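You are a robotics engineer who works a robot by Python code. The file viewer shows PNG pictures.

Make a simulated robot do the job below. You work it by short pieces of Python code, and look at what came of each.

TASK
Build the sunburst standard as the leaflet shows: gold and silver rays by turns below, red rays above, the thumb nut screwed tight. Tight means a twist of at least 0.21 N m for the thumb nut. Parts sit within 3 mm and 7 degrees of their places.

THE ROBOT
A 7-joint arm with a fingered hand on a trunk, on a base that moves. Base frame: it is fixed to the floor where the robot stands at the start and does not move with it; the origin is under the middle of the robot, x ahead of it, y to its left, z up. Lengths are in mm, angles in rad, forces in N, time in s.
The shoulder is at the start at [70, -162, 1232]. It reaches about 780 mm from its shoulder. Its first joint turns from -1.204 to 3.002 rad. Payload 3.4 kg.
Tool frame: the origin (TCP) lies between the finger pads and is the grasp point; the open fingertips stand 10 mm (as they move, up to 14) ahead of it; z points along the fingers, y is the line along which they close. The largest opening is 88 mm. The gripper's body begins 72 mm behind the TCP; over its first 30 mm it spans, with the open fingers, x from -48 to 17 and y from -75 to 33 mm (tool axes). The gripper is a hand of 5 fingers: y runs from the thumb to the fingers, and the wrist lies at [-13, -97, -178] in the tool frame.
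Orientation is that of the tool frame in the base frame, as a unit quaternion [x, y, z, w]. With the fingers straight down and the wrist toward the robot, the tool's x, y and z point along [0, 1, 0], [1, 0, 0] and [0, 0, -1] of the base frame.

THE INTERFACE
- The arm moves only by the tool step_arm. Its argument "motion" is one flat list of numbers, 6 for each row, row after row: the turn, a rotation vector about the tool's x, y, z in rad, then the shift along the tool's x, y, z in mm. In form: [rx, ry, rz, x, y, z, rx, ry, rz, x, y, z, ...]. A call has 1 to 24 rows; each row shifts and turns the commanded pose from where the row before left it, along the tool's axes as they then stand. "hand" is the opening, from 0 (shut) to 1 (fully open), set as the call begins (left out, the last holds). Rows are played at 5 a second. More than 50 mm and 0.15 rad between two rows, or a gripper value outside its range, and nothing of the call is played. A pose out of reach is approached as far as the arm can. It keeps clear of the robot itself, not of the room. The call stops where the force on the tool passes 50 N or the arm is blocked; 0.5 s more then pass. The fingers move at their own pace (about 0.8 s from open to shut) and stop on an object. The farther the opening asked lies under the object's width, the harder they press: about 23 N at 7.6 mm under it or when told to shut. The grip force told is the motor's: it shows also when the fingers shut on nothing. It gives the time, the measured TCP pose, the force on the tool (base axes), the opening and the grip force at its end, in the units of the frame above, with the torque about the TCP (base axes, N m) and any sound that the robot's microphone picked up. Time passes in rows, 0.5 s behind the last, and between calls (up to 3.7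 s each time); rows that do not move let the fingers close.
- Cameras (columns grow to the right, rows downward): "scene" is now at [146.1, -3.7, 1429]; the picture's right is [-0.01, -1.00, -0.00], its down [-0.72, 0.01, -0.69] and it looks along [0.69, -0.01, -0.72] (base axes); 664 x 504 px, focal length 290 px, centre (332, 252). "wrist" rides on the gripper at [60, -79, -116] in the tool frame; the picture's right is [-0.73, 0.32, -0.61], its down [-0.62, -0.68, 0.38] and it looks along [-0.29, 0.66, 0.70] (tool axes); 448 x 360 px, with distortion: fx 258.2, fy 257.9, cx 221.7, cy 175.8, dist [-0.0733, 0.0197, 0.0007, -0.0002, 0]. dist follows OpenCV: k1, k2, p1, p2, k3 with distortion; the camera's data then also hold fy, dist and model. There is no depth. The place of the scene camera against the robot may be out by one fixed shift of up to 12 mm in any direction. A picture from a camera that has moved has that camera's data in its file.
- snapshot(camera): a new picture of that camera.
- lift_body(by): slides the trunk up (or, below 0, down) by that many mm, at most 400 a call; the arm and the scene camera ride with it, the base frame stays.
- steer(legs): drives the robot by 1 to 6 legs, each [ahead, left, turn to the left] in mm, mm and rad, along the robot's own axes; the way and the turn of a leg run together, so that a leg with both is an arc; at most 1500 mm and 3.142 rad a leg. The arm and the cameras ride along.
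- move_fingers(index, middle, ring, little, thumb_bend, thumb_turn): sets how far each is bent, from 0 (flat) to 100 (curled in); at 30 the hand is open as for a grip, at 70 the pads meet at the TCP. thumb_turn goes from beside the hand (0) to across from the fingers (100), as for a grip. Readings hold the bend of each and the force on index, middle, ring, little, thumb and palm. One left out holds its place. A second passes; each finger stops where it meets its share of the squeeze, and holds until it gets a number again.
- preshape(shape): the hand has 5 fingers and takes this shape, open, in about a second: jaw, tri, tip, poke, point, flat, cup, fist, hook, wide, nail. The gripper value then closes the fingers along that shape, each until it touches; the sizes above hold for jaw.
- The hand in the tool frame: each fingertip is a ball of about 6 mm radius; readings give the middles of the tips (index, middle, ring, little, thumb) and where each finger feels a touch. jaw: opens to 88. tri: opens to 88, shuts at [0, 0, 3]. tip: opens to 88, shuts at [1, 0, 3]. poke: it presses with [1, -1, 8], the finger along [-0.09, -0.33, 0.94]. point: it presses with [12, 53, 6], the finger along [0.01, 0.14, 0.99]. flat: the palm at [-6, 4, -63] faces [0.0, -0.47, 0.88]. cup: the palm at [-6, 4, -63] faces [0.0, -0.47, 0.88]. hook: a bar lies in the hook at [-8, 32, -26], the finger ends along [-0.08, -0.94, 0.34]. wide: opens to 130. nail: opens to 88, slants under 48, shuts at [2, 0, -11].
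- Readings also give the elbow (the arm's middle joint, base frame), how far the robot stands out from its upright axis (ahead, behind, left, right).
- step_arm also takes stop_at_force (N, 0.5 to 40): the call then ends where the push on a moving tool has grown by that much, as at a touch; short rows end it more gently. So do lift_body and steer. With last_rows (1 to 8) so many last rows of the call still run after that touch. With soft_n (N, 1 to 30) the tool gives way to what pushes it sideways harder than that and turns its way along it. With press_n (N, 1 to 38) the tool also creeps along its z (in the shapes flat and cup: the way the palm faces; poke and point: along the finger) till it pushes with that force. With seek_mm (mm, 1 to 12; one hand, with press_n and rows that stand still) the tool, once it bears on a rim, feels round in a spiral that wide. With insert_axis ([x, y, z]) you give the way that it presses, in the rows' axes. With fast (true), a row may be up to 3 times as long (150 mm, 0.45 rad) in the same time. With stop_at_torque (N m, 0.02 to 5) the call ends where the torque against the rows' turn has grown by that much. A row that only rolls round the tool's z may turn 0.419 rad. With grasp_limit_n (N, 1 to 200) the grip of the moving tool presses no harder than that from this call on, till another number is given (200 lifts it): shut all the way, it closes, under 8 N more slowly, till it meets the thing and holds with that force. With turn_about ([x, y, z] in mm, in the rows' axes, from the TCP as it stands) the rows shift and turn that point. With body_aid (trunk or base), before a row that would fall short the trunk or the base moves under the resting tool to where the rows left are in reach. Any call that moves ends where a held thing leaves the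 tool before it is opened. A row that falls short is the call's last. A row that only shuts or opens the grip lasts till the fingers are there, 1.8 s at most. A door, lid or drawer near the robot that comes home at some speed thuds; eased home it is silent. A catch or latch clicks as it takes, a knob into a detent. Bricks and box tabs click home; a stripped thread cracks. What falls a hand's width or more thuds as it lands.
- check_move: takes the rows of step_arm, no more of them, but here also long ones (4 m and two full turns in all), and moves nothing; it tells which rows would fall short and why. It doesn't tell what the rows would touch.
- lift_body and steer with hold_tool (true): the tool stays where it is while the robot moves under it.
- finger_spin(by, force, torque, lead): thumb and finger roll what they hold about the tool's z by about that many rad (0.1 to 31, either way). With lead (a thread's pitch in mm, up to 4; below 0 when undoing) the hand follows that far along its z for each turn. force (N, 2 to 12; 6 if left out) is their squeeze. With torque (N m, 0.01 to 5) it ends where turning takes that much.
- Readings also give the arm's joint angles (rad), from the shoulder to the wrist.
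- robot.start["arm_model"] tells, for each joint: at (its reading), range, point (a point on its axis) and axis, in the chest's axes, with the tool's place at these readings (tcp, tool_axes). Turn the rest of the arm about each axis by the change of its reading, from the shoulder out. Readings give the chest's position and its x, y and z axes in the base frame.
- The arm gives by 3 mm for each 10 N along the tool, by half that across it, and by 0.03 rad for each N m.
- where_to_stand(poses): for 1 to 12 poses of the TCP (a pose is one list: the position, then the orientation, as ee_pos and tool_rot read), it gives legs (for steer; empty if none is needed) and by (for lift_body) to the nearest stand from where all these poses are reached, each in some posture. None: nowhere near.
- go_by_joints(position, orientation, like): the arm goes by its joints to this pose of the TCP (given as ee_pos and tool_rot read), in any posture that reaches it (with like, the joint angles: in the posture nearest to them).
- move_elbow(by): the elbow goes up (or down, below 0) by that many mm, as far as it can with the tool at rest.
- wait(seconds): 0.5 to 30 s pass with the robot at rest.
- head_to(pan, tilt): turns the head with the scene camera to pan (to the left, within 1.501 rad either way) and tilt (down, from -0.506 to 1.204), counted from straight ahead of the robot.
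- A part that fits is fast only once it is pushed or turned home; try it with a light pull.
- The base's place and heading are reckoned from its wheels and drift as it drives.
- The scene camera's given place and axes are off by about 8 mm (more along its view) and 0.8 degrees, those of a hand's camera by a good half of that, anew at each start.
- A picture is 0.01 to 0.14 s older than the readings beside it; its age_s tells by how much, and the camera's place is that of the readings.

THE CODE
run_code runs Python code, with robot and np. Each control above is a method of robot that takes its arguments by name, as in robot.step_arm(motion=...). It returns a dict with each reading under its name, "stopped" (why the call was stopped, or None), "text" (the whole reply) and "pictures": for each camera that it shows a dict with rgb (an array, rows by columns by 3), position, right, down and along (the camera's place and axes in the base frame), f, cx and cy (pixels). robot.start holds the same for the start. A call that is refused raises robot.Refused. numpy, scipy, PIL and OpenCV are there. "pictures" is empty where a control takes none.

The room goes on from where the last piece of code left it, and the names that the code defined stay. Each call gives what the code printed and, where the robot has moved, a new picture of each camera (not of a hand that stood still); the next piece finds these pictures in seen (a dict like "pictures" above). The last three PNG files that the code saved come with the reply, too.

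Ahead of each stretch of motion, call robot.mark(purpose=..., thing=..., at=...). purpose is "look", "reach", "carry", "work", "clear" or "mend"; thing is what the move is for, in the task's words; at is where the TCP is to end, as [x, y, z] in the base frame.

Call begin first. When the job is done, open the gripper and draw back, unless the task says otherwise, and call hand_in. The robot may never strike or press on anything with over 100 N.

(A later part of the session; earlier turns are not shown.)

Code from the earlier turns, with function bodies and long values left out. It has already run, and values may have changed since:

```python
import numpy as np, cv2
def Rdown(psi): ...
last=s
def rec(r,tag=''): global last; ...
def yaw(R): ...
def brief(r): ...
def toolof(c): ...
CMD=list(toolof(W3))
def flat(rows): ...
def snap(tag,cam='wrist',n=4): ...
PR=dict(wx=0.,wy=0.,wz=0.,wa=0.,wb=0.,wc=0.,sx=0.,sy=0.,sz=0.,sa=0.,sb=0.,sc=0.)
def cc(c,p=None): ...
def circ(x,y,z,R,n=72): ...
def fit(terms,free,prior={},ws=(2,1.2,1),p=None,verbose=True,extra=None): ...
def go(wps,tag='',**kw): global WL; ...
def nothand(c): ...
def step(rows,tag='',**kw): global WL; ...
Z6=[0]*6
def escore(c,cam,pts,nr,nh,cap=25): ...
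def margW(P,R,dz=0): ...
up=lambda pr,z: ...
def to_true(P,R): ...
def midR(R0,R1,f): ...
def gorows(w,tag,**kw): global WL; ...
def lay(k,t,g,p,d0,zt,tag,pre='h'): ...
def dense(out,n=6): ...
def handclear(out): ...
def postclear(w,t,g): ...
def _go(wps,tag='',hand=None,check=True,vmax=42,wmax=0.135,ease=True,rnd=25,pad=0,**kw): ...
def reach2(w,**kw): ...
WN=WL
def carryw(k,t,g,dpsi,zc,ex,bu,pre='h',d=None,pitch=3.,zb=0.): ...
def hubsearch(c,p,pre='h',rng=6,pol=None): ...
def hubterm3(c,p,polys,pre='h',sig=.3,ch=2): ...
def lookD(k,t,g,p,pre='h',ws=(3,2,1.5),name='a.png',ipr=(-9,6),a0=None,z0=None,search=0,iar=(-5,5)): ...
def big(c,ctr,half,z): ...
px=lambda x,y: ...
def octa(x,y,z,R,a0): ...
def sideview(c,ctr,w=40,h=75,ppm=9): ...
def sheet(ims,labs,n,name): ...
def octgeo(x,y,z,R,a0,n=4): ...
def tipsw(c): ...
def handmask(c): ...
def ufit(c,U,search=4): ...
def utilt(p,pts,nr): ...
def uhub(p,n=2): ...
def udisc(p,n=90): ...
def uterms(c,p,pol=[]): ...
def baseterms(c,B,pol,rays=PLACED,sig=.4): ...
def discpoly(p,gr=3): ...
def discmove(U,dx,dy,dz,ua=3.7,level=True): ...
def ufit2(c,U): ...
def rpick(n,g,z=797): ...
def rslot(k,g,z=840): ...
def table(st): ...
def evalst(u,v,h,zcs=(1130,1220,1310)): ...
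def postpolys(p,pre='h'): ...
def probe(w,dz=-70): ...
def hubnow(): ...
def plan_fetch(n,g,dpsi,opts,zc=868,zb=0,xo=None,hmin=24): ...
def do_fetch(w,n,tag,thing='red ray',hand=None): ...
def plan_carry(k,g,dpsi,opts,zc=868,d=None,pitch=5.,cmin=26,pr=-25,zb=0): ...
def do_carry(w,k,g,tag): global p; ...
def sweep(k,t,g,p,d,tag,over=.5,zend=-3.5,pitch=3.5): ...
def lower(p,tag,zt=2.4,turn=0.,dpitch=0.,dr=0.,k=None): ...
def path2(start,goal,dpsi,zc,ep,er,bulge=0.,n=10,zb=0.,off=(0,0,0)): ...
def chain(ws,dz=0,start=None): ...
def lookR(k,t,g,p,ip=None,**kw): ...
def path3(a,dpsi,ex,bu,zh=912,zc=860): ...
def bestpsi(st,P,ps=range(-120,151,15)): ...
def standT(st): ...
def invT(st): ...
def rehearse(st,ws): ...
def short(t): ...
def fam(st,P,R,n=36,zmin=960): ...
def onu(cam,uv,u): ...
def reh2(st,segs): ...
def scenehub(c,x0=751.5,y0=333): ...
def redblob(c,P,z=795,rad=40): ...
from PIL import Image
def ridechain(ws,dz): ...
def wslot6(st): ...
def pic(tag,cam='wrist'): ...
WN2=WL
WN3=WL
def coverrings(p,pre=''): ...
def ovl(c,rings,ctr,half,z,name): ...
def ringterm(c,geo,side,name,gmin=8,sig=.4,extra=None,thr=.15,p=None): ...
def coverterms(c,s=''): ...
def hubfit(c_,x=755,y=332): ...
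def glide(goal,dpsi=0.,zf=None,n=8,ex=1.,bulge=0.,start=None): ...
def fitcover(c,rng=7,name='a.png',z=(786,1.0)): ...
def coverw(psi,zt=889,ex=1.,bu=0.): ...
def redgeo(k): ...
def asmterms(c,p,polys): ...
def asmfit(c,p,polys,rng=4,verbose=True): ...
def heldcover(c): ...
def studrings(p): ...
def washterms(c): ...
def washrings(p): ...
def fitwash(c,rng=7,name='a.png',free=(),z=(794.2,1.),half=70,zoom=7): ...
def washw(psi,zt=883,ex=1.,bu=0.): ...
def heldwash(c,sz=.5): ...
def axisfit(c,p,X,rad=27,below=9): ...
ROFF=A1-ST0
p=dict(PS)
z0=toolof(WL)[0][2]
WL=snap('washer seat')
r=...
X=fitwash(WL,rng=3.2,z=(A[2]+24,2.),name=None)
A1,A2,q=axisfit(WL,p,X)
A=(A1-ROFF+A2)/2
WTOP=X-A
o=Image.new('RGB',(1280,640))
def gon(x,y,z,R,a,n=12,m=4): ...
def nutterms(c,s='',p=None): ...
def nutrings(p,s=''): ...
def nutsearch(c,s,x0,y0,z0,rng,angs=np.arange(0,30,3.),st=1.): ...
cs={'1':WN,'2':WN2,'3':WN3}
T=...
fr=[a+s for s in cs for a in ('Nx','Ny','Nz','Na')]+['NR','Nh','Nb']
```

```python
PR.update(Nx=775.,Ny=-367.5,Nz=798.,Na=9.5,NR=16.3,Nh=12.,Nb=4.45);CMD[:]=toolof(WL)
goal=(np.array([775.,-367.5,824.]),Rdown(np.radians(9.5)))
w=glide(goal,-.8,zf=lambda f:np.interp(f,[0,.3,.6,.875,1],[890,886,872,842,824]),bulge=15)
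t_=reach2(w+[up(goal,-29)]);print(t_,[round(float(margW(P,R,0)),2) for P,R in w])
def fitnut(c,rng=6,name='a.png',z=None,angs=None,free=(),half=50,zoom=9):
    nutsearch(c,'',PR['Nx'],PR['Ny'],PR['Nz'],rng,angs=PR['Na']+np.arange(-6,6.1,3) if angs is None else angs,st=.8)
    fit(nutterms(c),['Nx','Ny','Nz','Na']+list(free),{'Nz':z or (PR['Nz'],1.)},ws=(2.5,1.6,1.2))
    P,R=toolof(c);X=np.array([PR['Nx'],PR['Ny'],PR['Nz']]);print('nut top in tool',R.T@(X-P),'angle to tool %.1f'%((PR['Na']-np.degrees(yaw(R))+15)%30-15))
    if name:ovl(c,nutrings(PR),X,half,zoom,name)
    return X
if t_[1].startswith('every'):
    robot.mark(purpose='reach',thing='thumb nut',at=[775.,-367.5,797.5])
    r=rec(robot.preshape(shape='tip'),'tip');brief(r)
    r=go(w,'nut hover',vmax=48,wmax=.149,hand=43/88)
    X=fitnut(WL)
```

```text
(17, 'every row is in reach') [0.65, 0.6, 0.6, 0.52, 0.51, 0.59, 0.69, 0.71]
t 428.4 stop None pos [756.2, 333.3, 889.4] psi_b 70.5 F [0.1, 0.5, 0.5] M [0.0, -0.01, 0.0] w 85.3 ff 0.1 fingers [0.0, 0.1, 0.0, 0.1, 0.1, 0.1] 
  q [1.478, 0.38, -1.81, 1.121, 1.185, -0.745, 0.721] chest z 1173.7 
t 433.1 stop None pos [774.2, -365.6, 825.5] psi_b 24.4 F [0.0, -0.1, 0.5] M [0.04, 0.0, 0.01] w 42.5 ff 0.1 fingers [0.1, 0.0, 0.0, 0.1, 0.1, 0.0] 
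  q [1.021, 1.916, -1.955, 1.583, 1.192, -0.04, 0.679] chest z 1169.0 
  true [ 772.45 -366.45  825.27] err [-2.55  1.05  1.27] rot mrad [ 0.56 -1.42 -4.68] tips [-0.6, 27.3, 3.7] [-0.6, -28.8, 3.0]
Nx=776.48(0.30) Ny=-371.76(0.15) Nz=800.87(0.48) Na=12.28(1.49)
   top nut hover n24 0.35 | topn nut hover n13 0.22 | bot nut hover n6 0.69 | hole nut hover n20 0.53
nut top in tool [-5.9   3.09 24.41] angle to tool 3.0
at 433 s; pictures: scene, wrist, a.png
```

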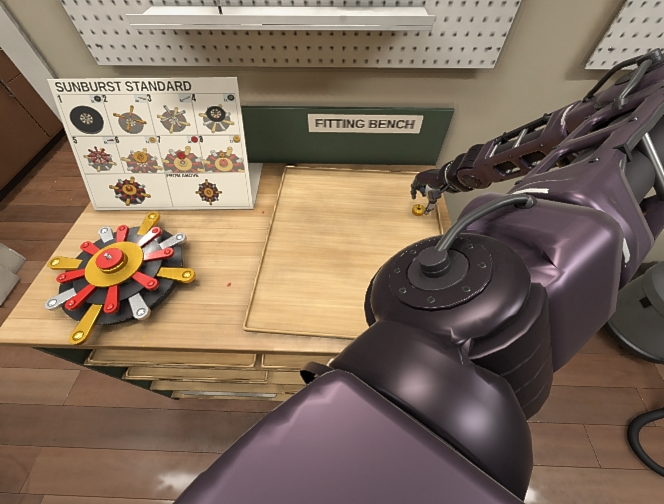

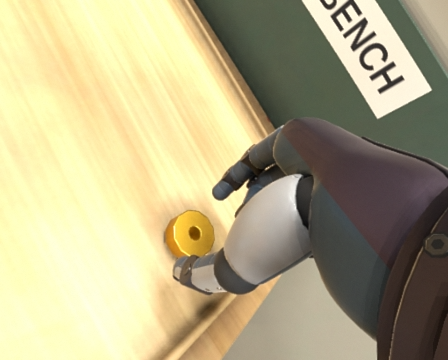

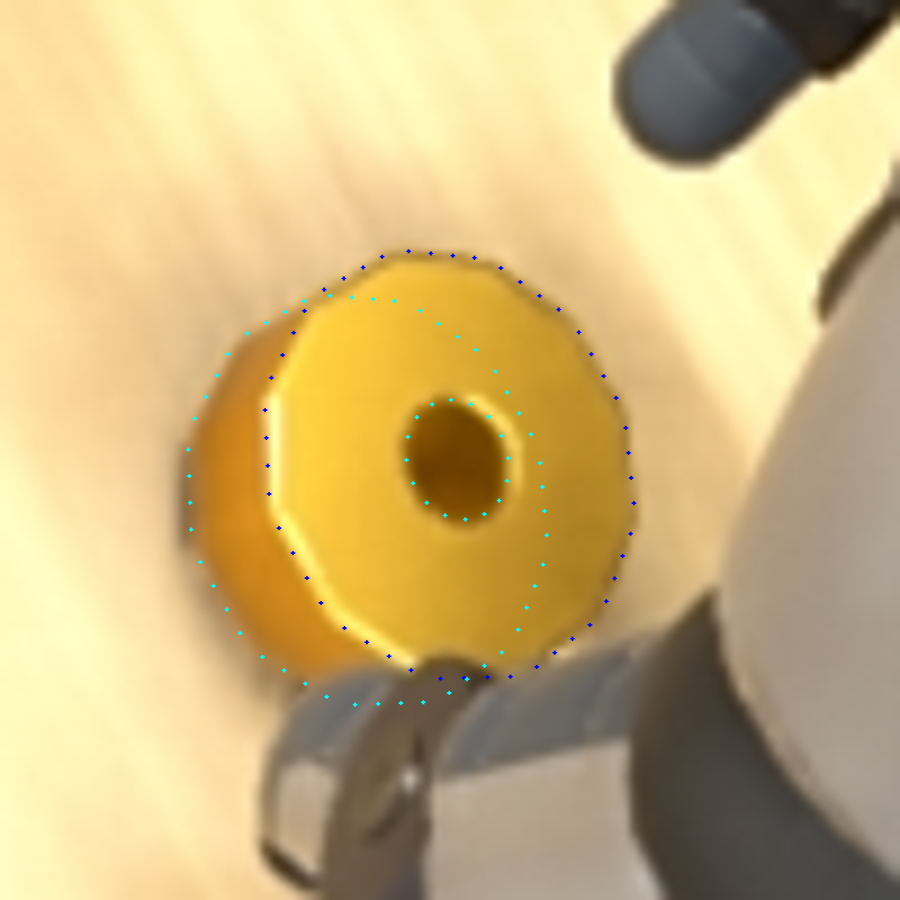

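```python
fit(nutterms(WL),['Nx','Ny','Nz','Na','NR','Nh','Nb'],{},ws=(2,1.5,1.2),extra=lambda q:[(q['Nz']-q['Nh']-786)/.3])
ovl(WL,nutrings(PR),[PR['Nx'],PR['Ny'],PR['Nz']],50,9,'b.png')
Rg=Rdown(np.radians(PR['Na']));Pg=np.array([PR['Nx'],PR['Ny'],799.])-Rg@np.array([0.2,-.8,0])
c=to_true(Pg,Rg);print(c[0]-CMD[0])
r=gorows([(CMD[0]+(c[0]-CMD[0])*np.array([fx,fx,fz]),midR(CMD[1],c[1],fx)) for fx,fz in ((.6,.25),(1,.6),(1,.88),(1,1))],'nut down')
print(r.get('touch'),last['fingertips']);X=fitnut(WL,rng=2.4,z=(PR['Nz'],1.))
```

```text
Nx=778.65(0.28) Ny=-372.93(0.16) Nz=797.40(0.46) Na=12.36(1.31) NR=16.84(0.09) Nh=11.40(0.37) Nb=4.74(0.09)
   top nut hover n24 0.19 | topn nut hover n13 0.15 | bot nut hover n9 0.13 | hole nut hover n20 0.33
[  7.03  -6.5  -26.27]
t 434.3 stop None pos [781.9, -372.4, 795.8] psi_b 28.0 F [-0.2, -0.6, -0.1] M [0.01, -0.02, 0.01] w 42.5 ff 0.1 fingers [0.5, 0.0, 0.0, 0.0, 0.1, 0.1] 
  q [0.635, 1.782, -1.805, 1.44, 1.286, 0.195, 0.688] chest z 1169.1 
  true [ 779.63 -371.38  796.43] tips [-0.6, 27.3, 3.7] [-0.6, -28.8, 3.0]
  err [-2.4   2.62 -1.3 ]
[[3.0, 29.8, 10.0], None, None, None, None] [[-0.6, 27.3, 3.7], [-6.9, -2.9, -39.7], [-21.4, -6.7, -46.2], [-31.0, -7.3, -52.8], [-0.6, -28.8, 3.0]]
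Nx=779.58(0.31) Ny=-371.23(0.12) Nz=796.90(0.46) Na=13.09(1.47)
   top nut down n12 0.47 | topn nut down n12 0.29 | bot nut down n12 0.36 | hole nut down n20 0.57
nut top in tool [ 0.16 -0.02 -0.46] angle to tool 0.4
at 434 s; pictures: scene, wrist, b.png, a.png
```

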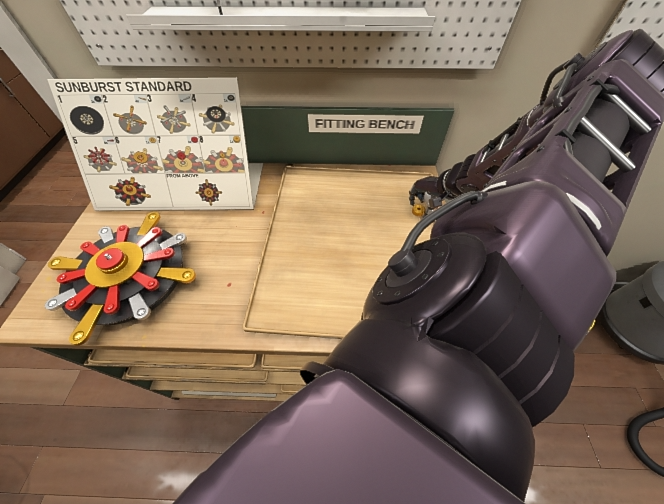

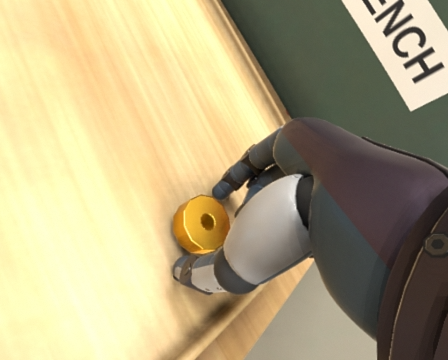

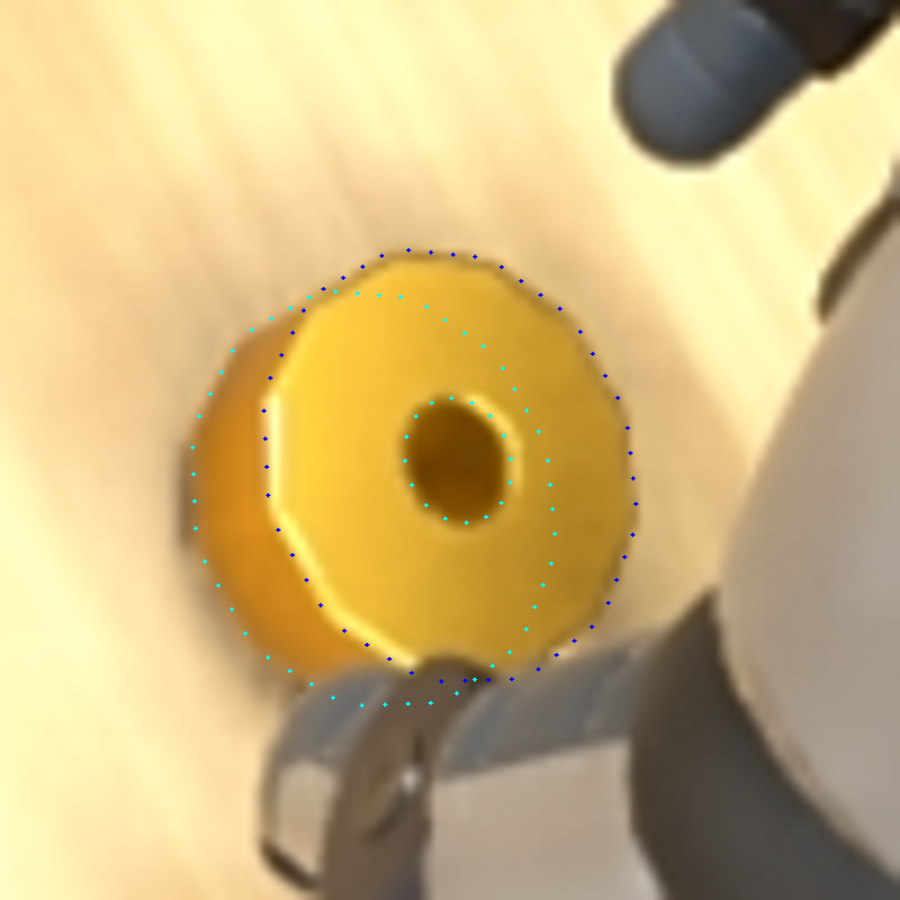

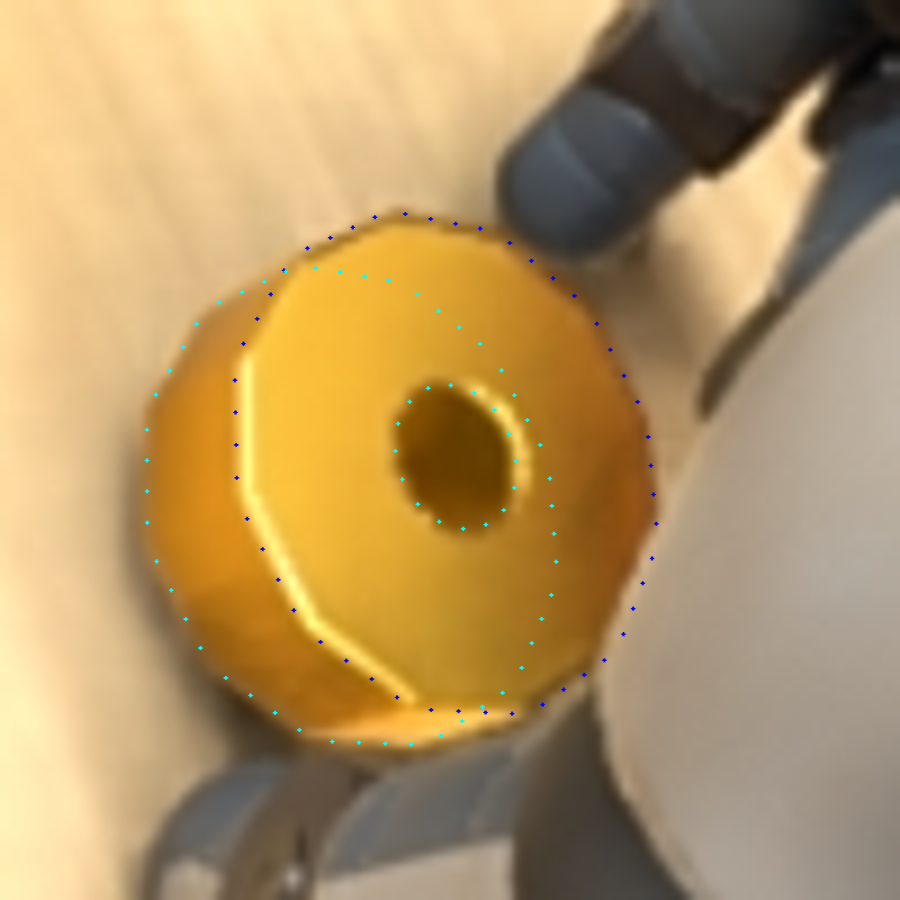

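```python
fit(nutterms(WL),['Nx','Ny','Nz','Na','NR','Nh','Nb'],{},ws=(2,1.5,1.2),extra=lambda q:[(q['Nz']-q['Nh']-(toolof(WL)[0][2]-10.2))/.2])
r=gorows([(CMD[0]+[0,0,1.5],CMD[1])]*5,'nut shut',hand=0.,grasp_limit_n=8);print(r.get('touch'),last['fingertips'],r['bend'])
X=fitnut(WL,rng=2.4,z=(PR['Nz'],.8));P,R=toolof(WL);NIN=R.T@(X-P)
```

```text
Nx=778.91(0.22) Ny=-370.97(0.12) Nz=797.79(0.30) Na=13.24(1.41) NR=16.63(0.10) Nh=11.55(0.24) Nb=4.75(0.08)
   top nut down n12 0.54 | topn nut down n15 0.23 | bot nut down n12 0.29 | hole nut down n20 0.50
t 435.8 stop None pos [781.9, -372.8, 796.1] psi_b 27.9 F [0.6, 0.1, -0.1] M [-0.01, 0.04, -0.01] w 26.2 ff 8.0 fingers [7.2, 0.0, 0.0, 0.0, 7.3, 0.0] 
  q [0.635, 1.784, -1.805, 1.442, 1.285, 0.194, 0.691] chest z 1169.1 
  true [ 779.64 -371.75  796.83] tips [-0.5, 17.3, 2.5] [-0.1, -19.9, 2.2]
  err [-2.38  2.25 -2.4 ]
[[1.4, 13.9, 3.2], None, None, None, [-0.1, -16.1, 1.9]] [[-0.5, 17.3, 2.5], [-7.3, -3.3, -44.9], [-21.1, -6.0, -50.5], [-29.6, -6.8, -55.2], [-0.1, -19.9, 2.2]] [59.0, 96.0, 98.0, 99.0, 58.0, 100.0]
Nx=780.57(0.34) Ny=-369.79(0.11) Nz=798.29(0.49) Na=17.35(1.55)
   top nut shut n10 0.37 | topn nut shut n12 0.24 | bot nut shut n10 0.38 | hole nut shut n16 0.32
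nut top in tool [ 1.71  1.33 -1.46] angle to tool 4.7
at 436 s; pictures: scene, wrist, a.png
```

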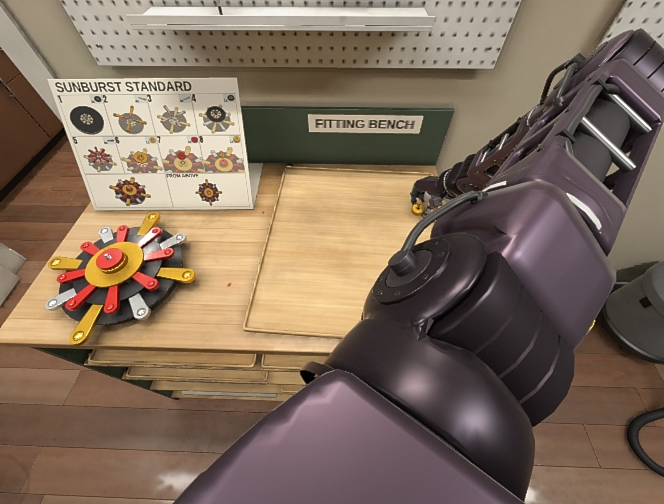

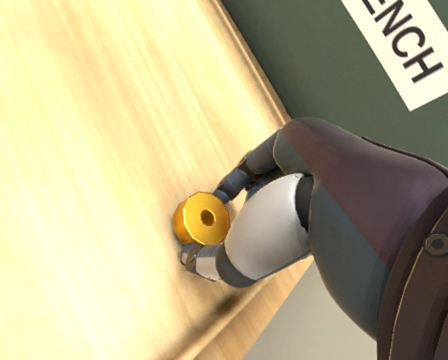

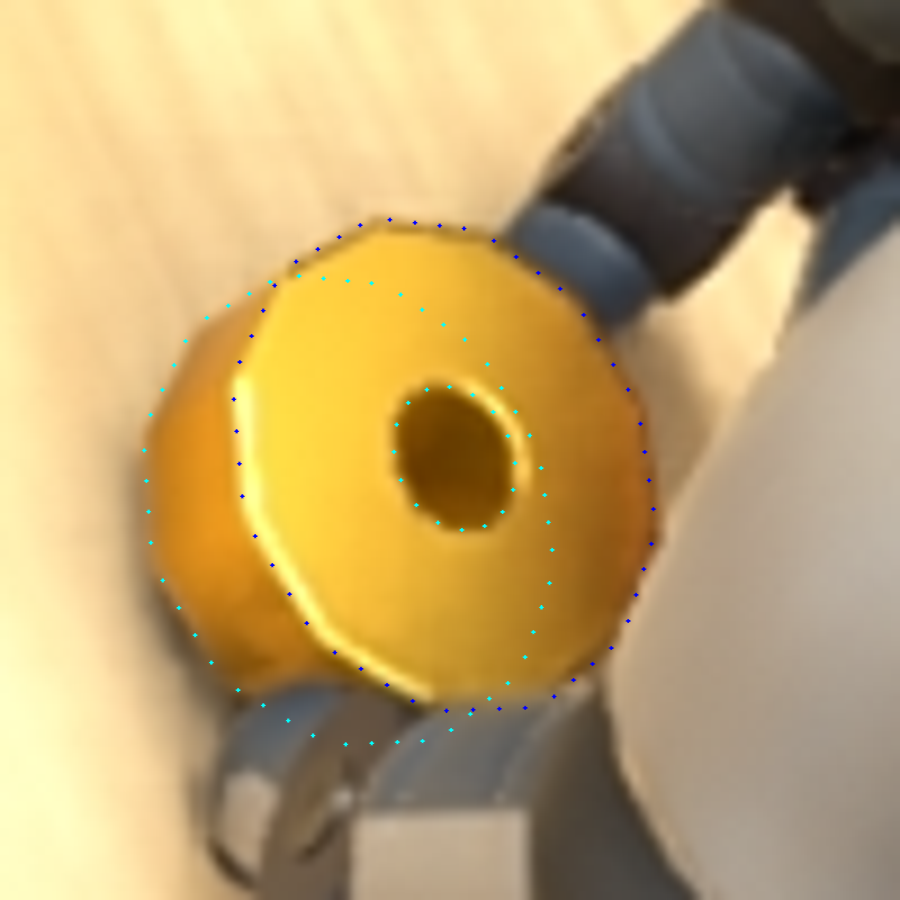

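```python
WNG=WL;CMD[:]=toolof(WL)
def nutw(psi,zt=886,ex=1.,bu=0.):
    Rg=Rdown(np.radians(psi));goal=(np.array([756.,332.6,zt])-Rg@(NIN*[1,1,0]),Rg)
    st=(CMD[0]+[0,0,28],CMD[1])
    return [(CMD[0]+[0,0,8],CMD[1]),st]+glide(goal,1.,zf=lambda f:np.interp(f,[0,.125,.55,.875,1],[825,845,884,892,zt]),start=st,ex=ex,bulge=bu)
w=nutw(55,bu=15);t_=reach2(w+[up(w[-1],-30)]);print(t_,[round(float(margW(P,R,0)),2) for P,R in w])
def heldnut(c,sz=.6,name=None):
    P,R=toolof(c);X=P+R@NIN;PR.update(Nx=X[0],Ny=X[1],Nz=X[2]);return fitnut(c,rng=2.4,z=(X[2],sz),name=name,angs=np.arange(0,30,3.))
if t_[1].startswith('every'):
    robot.mark(purpose='carry',thing='thumb nut',at=[756.,332.6,875.])
    r=go(w,'nut over',vmax=46,wmax=.149,rnd=12);print(r.get('touch'))
    X=heldnut(WL);A1,A2,q=axisfit(WL,p,X,rad=19,below=12);A=(A1-ROFF+A2)/2;print('nut bottom - stud top',X-[0,0,PR['Nh']]-A-[0,0,34.3])
    P,R=toolof(WL);tips=[(np.array([P+R@np.array(last['fingertips'][i])]),(255,0,255)) for i in (0,4)]
    ovl(WL,nutrings(PR)+coverrings(q)[2:4]+studrings(p)[:1]+tips,X,55,9,'a.png')
```

```text
(18, 'every row is in reach') [0.77, 0.71, 0.68, 0.61, 0.53, 0.52, 0.57, 0.6, 0.64, 0.68]
t 440.0 stop None pos [758.8, 328.7, 885.7] psi_b 70.2 F [0.5, -0.8, -0.4] M [0.0, 0.0, -0.01] w 26.0 ff 8.0 fingers [7.1, 0.1, 0.0, 0.1, 7.1, 0.0] 
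  q [1.391, 0.401, -1.644, 1.126, 1.087, -0.82, 0.672] chest z 1174.3 
  true [759.68 328.82 886.26] err [ 3.04 -1.7   0.26] rot mrad [ 0.31 -0.86 -0.06] tips [-0.5, 17.3, 2.5] [-0.1, -19.9, 2.2]
[[0.3, 14.3, 3.3], None, None, None, [0.1, -16.4, 3.2]]
Nx=759.12(0.26) Ny=330.91(0.15) Nz=887.30(0.39) Na=-0.32(1.50)
   top nut over n10 0.22 | topn nut over n12 0.17 | bot nut over n11 0.92 | hole nut over n16 0.25
nut top in tool [ 1.65  1.39 -1.03] angle to tool 4.7
hx=756.19(0.11) hy=332.24(0.11) hz=832.18(0.11) ha=4.14(0.14) ry0=0.00(0.80) ry1=-2.20(0.25) ry2=0.85(0.23) ry3=-0.71(0.23) ry4=-0.64(0.24) ry5=0.44(0.27) ry6=0.07(0.31) ry7=-1.90(0.26)
Cx=755.61(0.06) Cy=333.08(0.05) Cz=832.71(0.13)
   top nut over n53 0.17 | topn nut over n35 0.27 | foot nut over n9 0.18
axis by rays [756.19 332.24 832.18] by cover [756.17 332.13 832.26]
nut bottom - stud top [ 2.98 -1.24  9.22]
at 440 s; pictures: scene, wrist, a.png
```

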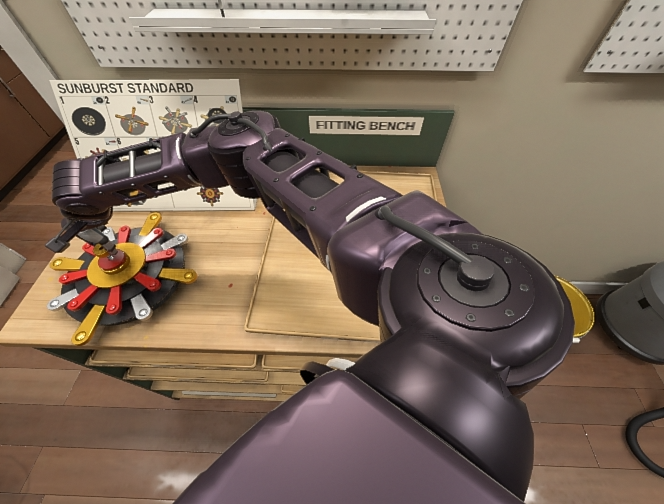

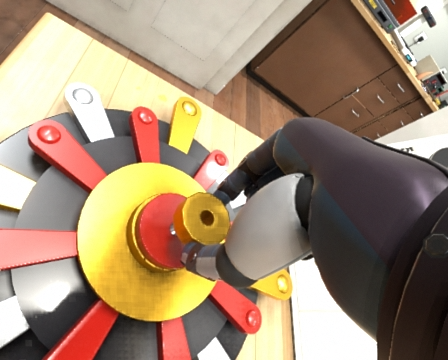

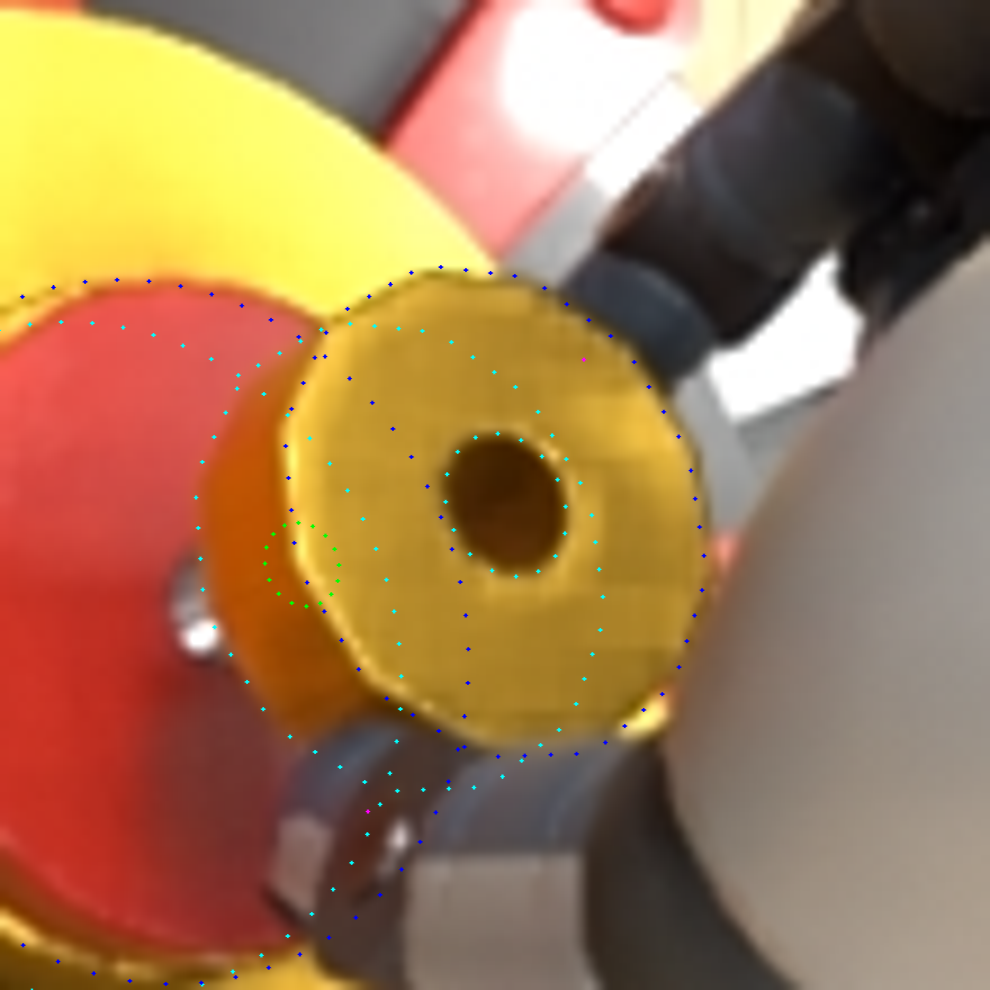

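```python
NIN=np.array([1.75,1.2,-1.25])
e=A+[0,0,34.3+1.3]-(X-[0,0,PR['Nh']]);P,R=toolof(WL);Q=Rdown(yaw(R))@R.T
r=gorows([(CMD[0]+e*np.array([fx,fx,fz]),midR(CMD[1],Q@CMD[1],fx)) for fx,fz in ((.7,.45),(1,.85),(1,1))],'nut near');print(r.get('touch'))
X=heldnut(WL,.4);A1,A2,q=axisfit(WL,p,X,rad=19,below=12);A=(A1-ROFF+A2)/2;print('nut bottom - stud top',X-[0,0,PR['Nh']]-A-[0,0,34.3])
ovl(WL,nutrings(PR)+coverrings(q)[2:4]+studrings(p)[:1],X,55,9,'a.png')
```

```text
t 441.9 stop None pos [756.0, 329.4, 878.4] psi_b 70.0 F [-0.5, 0.6, -0.8] M [0.01, -0.01, 0.0] w 26.0 ff 7.9 fingers [7.1, 0.0, 0.0, 0.0, 7.1, 0.0] 
  q [1.377, 0.401, -1.646, 1.131, 1.063, -0.813, 0.695] chest z 1174.3 
  true [756.68 329.08 879.91] tips [-0.5, 17.3, 2.5] [-0.1, -19.9, 2.2]
  err [ 3.03 -2.68  1.83]
[[0.1, 14.3, 2.7], None, None, None, [0.4, -15.4, 2.1]]
Nx=755.88(0.22) Ny=331.08(0.13) Nz=881.17(0.32) Na=29.52(1.77)
   top nut near n10 0.50 | topn nut near n8 0.09 | bot nut near n7 0.21 | hole nut near n16 0.18
nut top in tool [ 1.81  1.18 -1.26] angle to tool 4.7
hx=755.45(0.11) hy=332.32(0.11) hz=832.36(0.10) ha=4.21(0.14) ry0=0.00(0.80) ry1=-2.07(0.25) ry2=0.78(0.23) ry3=-0.76(0.22) ry4=-0.60(0.23) ry5=0.66(0.27) ry6=0.18(0.31) ry7=-1.97(0.27)
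Cx=754.88(0.06) Cy=333.06(0.05) Cz=833.00(0.12)
   top nut near n52 0.14 | topn nut near n36 0.16 | foot nut near n10 0.10
axis by rays [755.45 332.32 832.36] by cover [755.44 332.11 832.55]
nut bottom - stud top [ 0.48 -1.09  2.86]
at 442 s; pictures: scene, wrist, a.png
```

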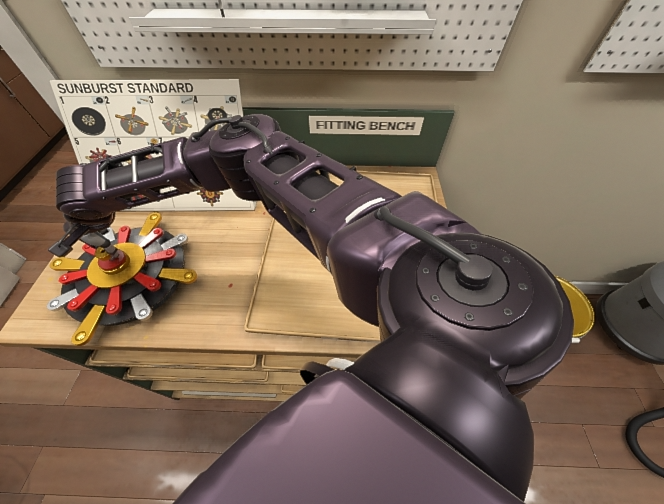

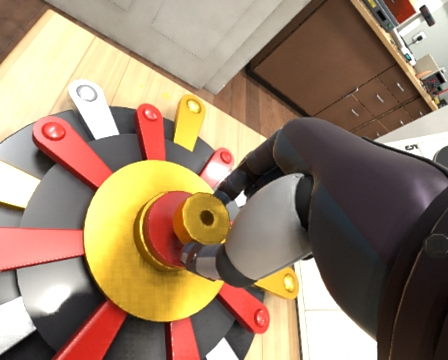

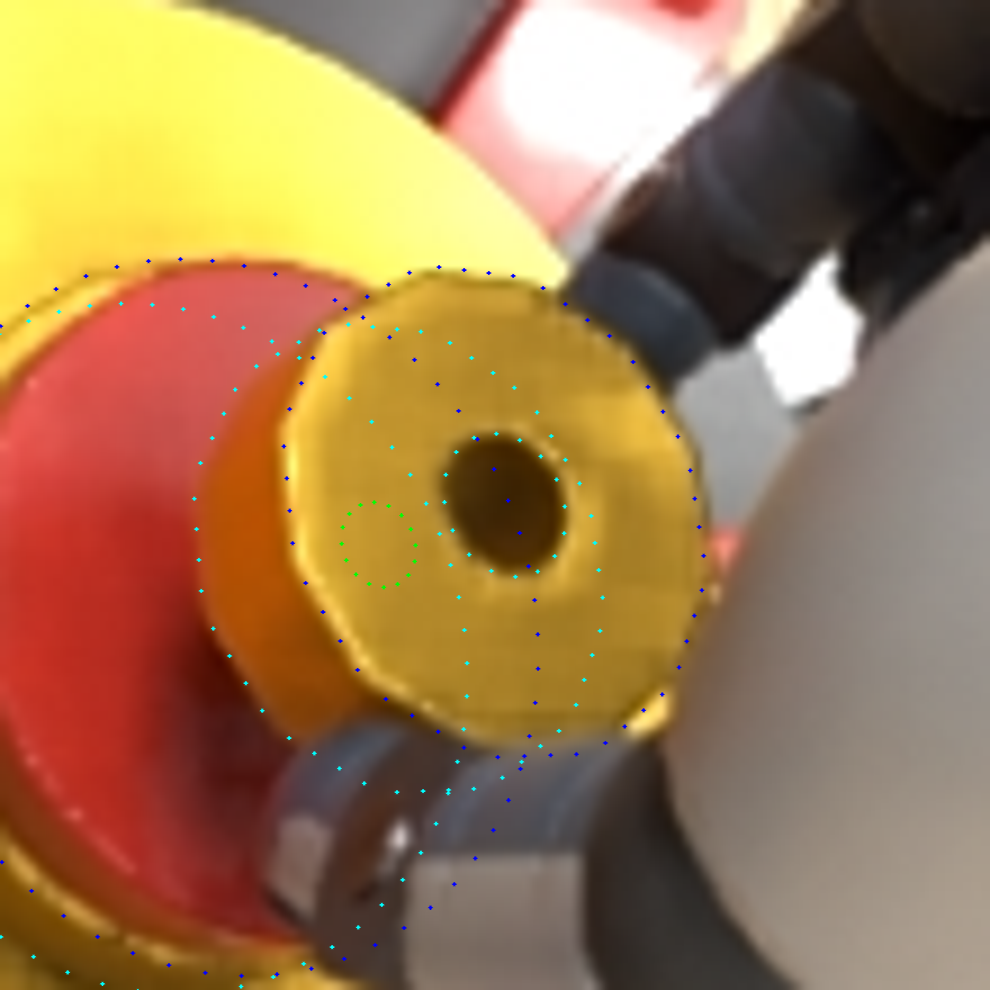

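```python
e=A-X;z0=toolof(WL)[0][2]
w=[(CMD[0]+[e[0],e[1],z],CMD[1]) for z in (-1.3,-2.8,-4.3,-5.8,-7.3,-8.8,-10.3,-11.8,-13.3)]
r=gorows(w,'nut on',stop_at_force=2.5);print(r.get('touch'),z0-toolof(WL)[0][2])
X=heldnut(WL,1.);A1,A2,q=axisfit(WL,p,X,rad=19,below=12);A=(A1-ROFF+A2)/2;print('nut bottom - stud top',X-[0,0,PR['Nh']]-A-[0,0,34.3])
ovl(WL,nutrings(PR)+coverrings(q)[2:4]+studrings(p)[:1],X,55,9,'a.png')
```

```text
t 443.4 stop stopped in row 5: the force on the tool changed by as much as was asked; the commanded pose now lies on the row's line, as far along as the tool got pos [756.1, 330.0, 875.6] psi_b 70.0 F [0.7, 0.5, -0.3] M [0.02, -0.01, -0.04] w 26.1 ff 7.8 fingers [7.5, 0.0, 0.0, 0.0, 7.5, 0.0] 
  q [1.37, 0.394, -1.642, 1.121, 1.061, -0.808, 0.691] chest z 1174.3 
  true [755.93 330.46 876.89] tips [-0.5, 17.3, 2.5] [-0.1, -19.9, 2.2]
  err [0. 0. 0.]
[[0.1, 14.0, 2.6], None, None, None, [-1.3, -15.5, 2.7]] 3.0188212341078042
Nx=755.69(0.33) Ny=332.22(0.17) Nz=878.26(0.48) Na=-1.16(1.61)
   top nut on n7 0.39 | topn nut on n12 0.16 | bot nut on n11 0.46 | hole nut on n17 0.07
nut top in tool [ 1.22  1.31 -1.37] angle to tool 4.0
hx=755.75(0.11) hy=332.45(0.11) hz=832.28(0.10) ha=4.25(0.14) ry0=0.00(0.80) ry1=-2.20(0.25) ry2=0.90(0.23) ry3=-0.68(0.22) ry4=-0.61(0.23) ry5=0.28(0.27) ry6=-0.15(0.31) ry7=-2.08(0.27)
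Cx=755.12(0.07) Cy=333.22(0.05) Cz=832.79(0.12)
   top nut on n53 0.14 | topn nut on n36 0.18 | foot nut on n10 0.19
axis by rays [755.75 332.45 832.28] by cover [755.67 332.27 832.34]
nut bottom - stud top [ 0.01 -0.1   0.1 ]
at 443 s; pictures: scene, wrist, a.png
```

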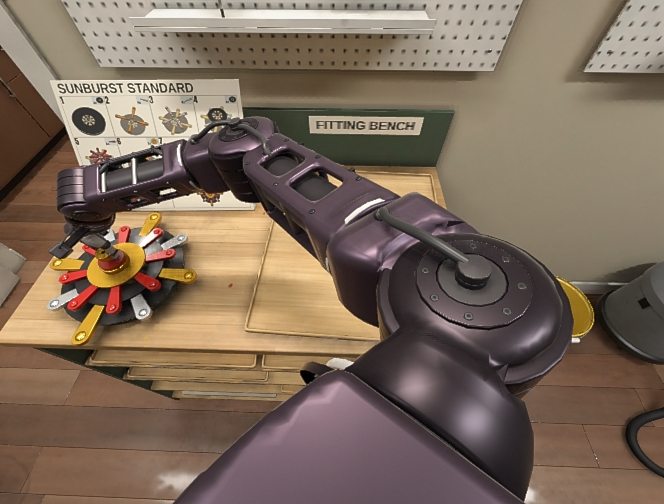

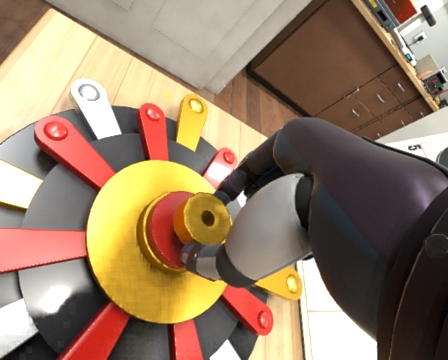

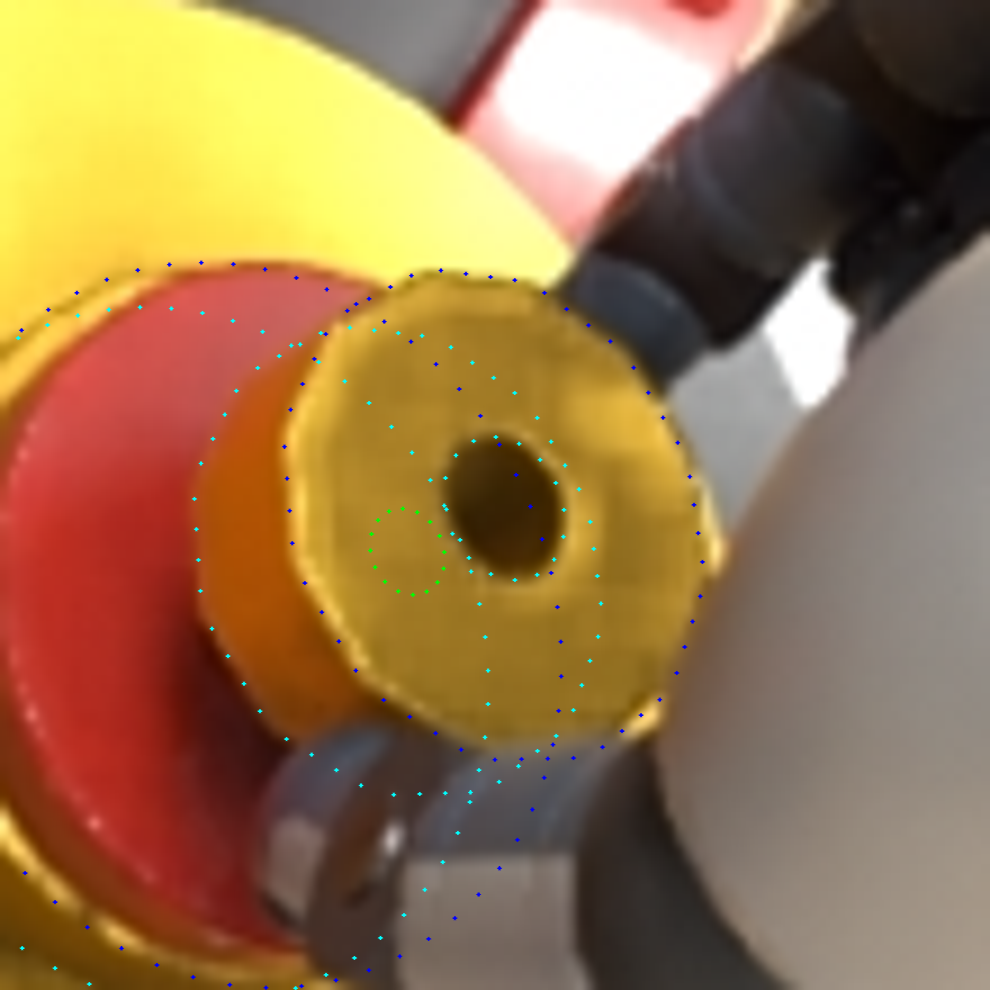

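```python
robot.mark(purpose='work',thing='thumb nut',at=[756.,332.4,866.])
P,R=toolof(WL);ax=R.T@(np.array([A[0],A[1],P[2]])-P);print(ax)
rows=[Z6,Z6]+[[0,0,.125,0,0,0]]*5+[Z6]
print(robot.check_move(motion=flat(rows+[[0,0,0,0,0,12]]))['text'])
z0=P[2];NIN=np.array([1.3,1.3,-1.3])
r=step(rows,'nut start',press_n=3,turn_about=[float(ax[0]),float(ax[1]),0.],stop_at_torque=.15);print(r['text'][:900]);CMD[:]=toolof(WL);print(z0-CMD[0][2])
X=heldnut(WL,1.);A1,A2,q=axisfit(WL,p,X,rad=19,below=12);A=(A1-ROFF+A2)/2;print('nut bottom - stud top',X-[0,0,PR['Nh']]-A-[0,0,34.3])
ovl(WL,nutrings(PR)+coverrings(q)[2:4]+studrings(p)[:1],X,55,9,'a.png')
```

```text
[1.28 1.38 0.01]
every row is in reach
fingertips at the last pose, as now bent (base frame): [[772.0, 336.0, 860.0], [756.0, 324.0, 912.0], [759.0, 310.0, 918.0], [761.0, 300.0, 922.0], [737.0, 324.0, 861.0]]
t 445.7 stop None pos [753.9, 330.6, 875.9] psi_b 34.2 F [-0.6, -0.4, 2.4] M [0.02, -0.02, -0.02] w 26.1 ff 7.9 fingers [7.9, 0.0, 0.1, 0.1, 7.6, 0.0] 
  q [1.354, 0.253, -1.618, 1.07, 0.784, -1.203, 1.393] chest z 1174.3 
  true [754.5  332.15 875.82] tips [-0.5, 17.3, 2.5] [-0.9, -20.0, 1.9]
time: 445.7
ee_pos: [753.9, 330.6, 875.9]
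tool_rot: [0.581, 0.814, 0.002, 0.0]
contact_force: [-0.6, -0.4, 2.4]
moment: [0.02, -0.02, -0.02]
width: 26.1
finger_force: 7.9
shape: tip
bend: [60.0, 100.0, 100.0, 100.0, 58.0, 100.0]
finger forces: [7.9, 0.0, 0.1, 0.1, 7.6, 0.0]
fingertips: [[-0.5, 17.3, 2.5], [-7.1, -2.5, -49.2], [-20.7, -4.1, -55.0], [-31.5, -4.9, -58.9], [-0.9, -20.0, 1.9]]
touch: [[0.6, 14.1, 3.1], -, -, -, [-0.4, -16.0, 1.6]]
joint angles: [1.354, 0.253, -1.618, 1.07, 0.784, -1.203, 1.393]
elbow: [628.8, 31.9, 1107.4]
joints allow a turn about the tool's z of: [0.698, -1.396]
trunk travel left (down, up): [-660.0, 280.0]
robot x, y, heading: [214.7, -43.8, 0.708]
stands out: [697.0, 261.0, 261.0, 279.0]
chest position: [212.2, -44.5, 1174.3]
chest axes: [[0.7618, 0.6478, -0.001], [-0.6478, 0.7618, 0.0011], [0.0015, -0.0002, 1.0]]
head pan, tilt: [-0.948, 0.951]
1.0697585397168723
Nx=755.38(0.36) Ny=333.46(0.09) Nz=877.61(0.49) Na=24.69(1.60)
   top nut start n9 0.35 | topn nut start n12 0.25 | bot nut start n11 0.38 | hole nut start n17 0.32
nut top in tool [ 0.96  1.26 -1.79] angle to tool 5.7
hx=755.67(0.15) hy=333.54(0.06) hz=831.27(0.10) ha=4.19(0.14) ry0=-1.92(0.26) ry1=-2.32(0.24) ry2=1.12(0.23) ry3=-0.26(0.22) ry4=0.14(0.23) ry5=0.20(0.32) ry6=-0.03(0.26) ry7=-2.06(0.80)
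Cx=754.68(0.06) Cy=334.44(0.05) Cz=832.09(0.12)
   top nut start n53 0.15 | topn nut start n36 0.17 | foot nut start n11 0.20
axis by rays [755.67 333.54 831.27] by cover [755.24 333.49 831.64]
nut bottom - stud top [-0.03 -0.01  0.3 ]
at 446 s; pictures: scene, wrist, a.png
```

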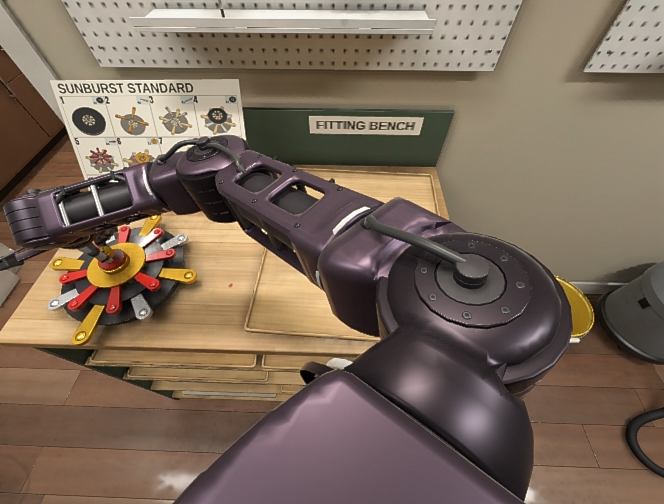

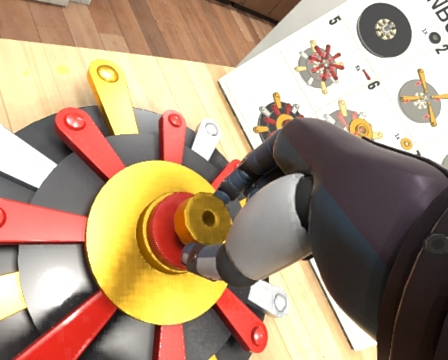

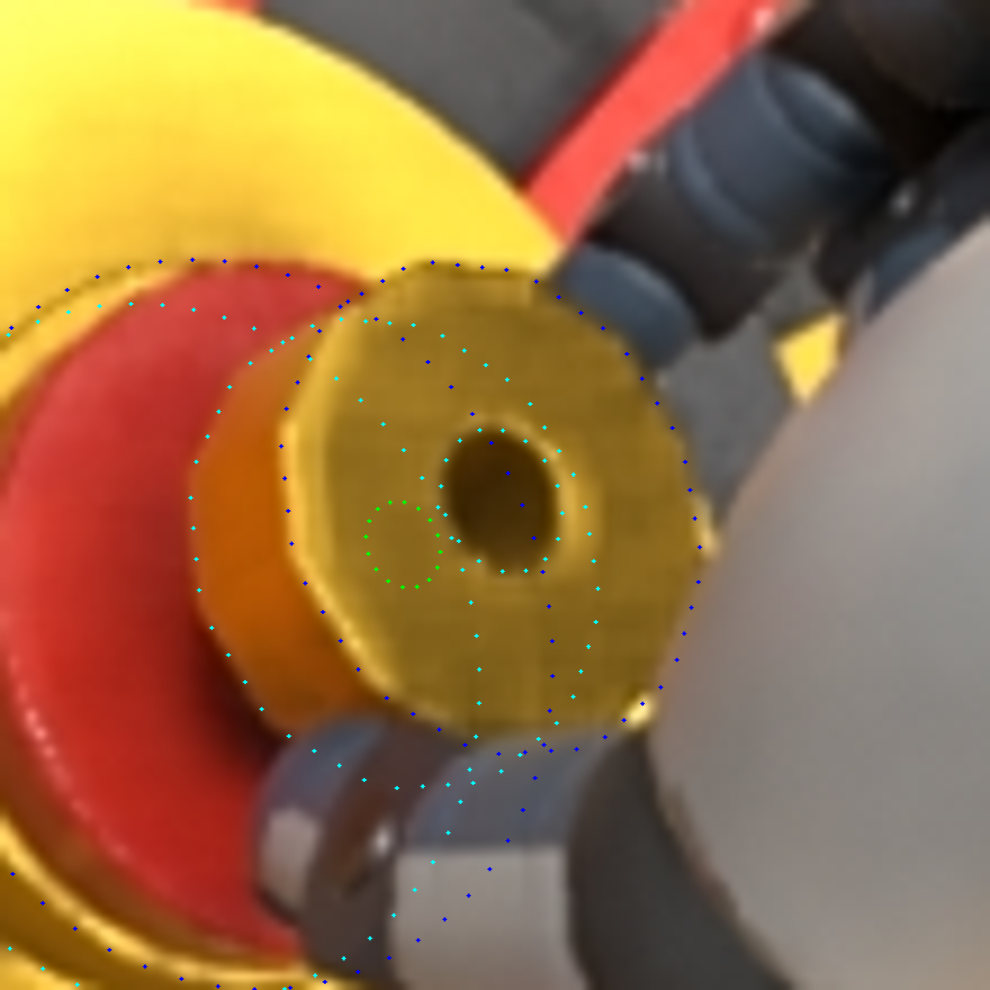

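```python
H0=(X-A)[2];print('nut top above hub',H0)
r=rec(robot.finger_spin(by=6.28,force=5,lead=1.25,torque=.26),'spin1');print(r['text'][:1500]);WL=snap('spin1');CMD[:]=toolof(WL)
def nutnow(name='a.png',hguess=None):
    global A,X,q
    P,R=toolof(WL);X=np.array([A[0],A[1],A[2]+hguess]);A1,A2,q=axisfit(WL,p,X,rad=19,below=12);A=(A1-ROFF+A2)/2
    cam=cc(WL);nh=nothand(WL);best=(-1,)
    for h in np.arange(hguess-6,hguess+3,.5):
        b=nutsearch(WL,'',A[0],A[1],A[2]+h,0,angs=np.arange(0,30,3.))
        if b[0]>best[0]:best=b+(h,)
    PR.update(Nx=A[0],Ny=A[1],Nz=A[2]+best[4],Na=best[3])
    fit(nutterms(WL),['Nx','Ny','Nz','Na'],{'Nx':(A[0],.2),'Ny':(A[1],.2)},ws=(2,1.5,1.2));X=np.array([PR['Nx'],PR['Ny'],PR['Nz']])
    print('nut top - axis',X-A,'gap to washer %.2f'%((X-A)[2]-PR['Nh']-WTOP[2]),'nut top in tool',R.T@(X-P))
    ovl(WL,nutrings(PR)+coverrings(q)[2:4]+studrings(p)[:1],X,55,9,name);return (X-A)[2]
H1=nutnow(hguess=H0-1)
```

```text
nut top above hub 46.15193863292086
time: 514.2
ee_pos: [755.2, 332.5, 875.0]
tool_rot: [0.428, 0.904, 0.0, 0.0]
contact_force: [0.3, -0.4, 0.5]
moment: [-0.01, 0.03, -0.01]
width: 45.5
finger_force: 0.1
shape: tip
bend: [49.0, 93.0, 95.0, 96.0, 51.0, 100.0]
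finger forces: [0.1, 0.0, 0.0, 0.0, 0.1, 0.0]
fingertips: [[-0.5, 29.3, 3.3], [-8.8, -3.4, -40.8], [-19.9, -6.0, -47.3], [-30.9, -7.4, -51.8], [-1.1, -30.8, 3.3]]
joint angles: [1.347, 0.346, -1.604, 1.131, 0.869, -0.99, 1.038]
elbow: [643.2, 5.7, 1104.7]
trunk travel left (down, up): [-660.0, 280.0]
robot x, y, heading: [214.7, -43.8, 0.708]
stands out: [705.0, 261.0, 261.0, 307.0]
chest position: [212.6, -44.5, 1174.6]
chest axes: [[0.7617, 0.6479, -0.0012], [-0.6479, 0.7617, 0.0013], [0.0018, -0.0002, 1.0]]
head pan, tilt: [-0.948, 0.951]
fingers rolled: 6.178
strokes: 10
stopped: it turns too hard, or the strokes slip, at about 0.00 N m
hx=755.43(0.12) hy=333.69(0.11) hz=831.89(0.13) ha=4.20(0.14) ry0=-0.78(0.33) ry1=-2.31(0.25) ry2=0.95(0.22) ry3=-0.61(0.22) ry4=0.22(0.23) ry5=-0.09(0.31) ry6=-0.13(0.29) ry7=-2.01(0.28)
Cx=754.71(0.07) Cy=334.73(0.05) Cz=832.56(0.12)
   top spin1 n53 0.17 | topn spin1 n35 0.24 | foot spin1 n11 0.20
axis by rays [755.43 333.69 831.89] by cover [755.26 333.78 832.11]
Nx=755.36(0.20) Ny=333.67(0.16) Nz=878.78(0.27) Na=38.26(2.72)
   top spin1 n6 0.09 | topn spin1 n2 0.71 | bot spin1 n1 0.61 | hole spin1 n1 2.16
nut top - axis [ 0.06 -0.03 46.78] gap to washer 11.95 nut top in tool [ 1.01  0.74 -3.1 ]
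at 514 s; pictures: scene, wrist, a.png
```

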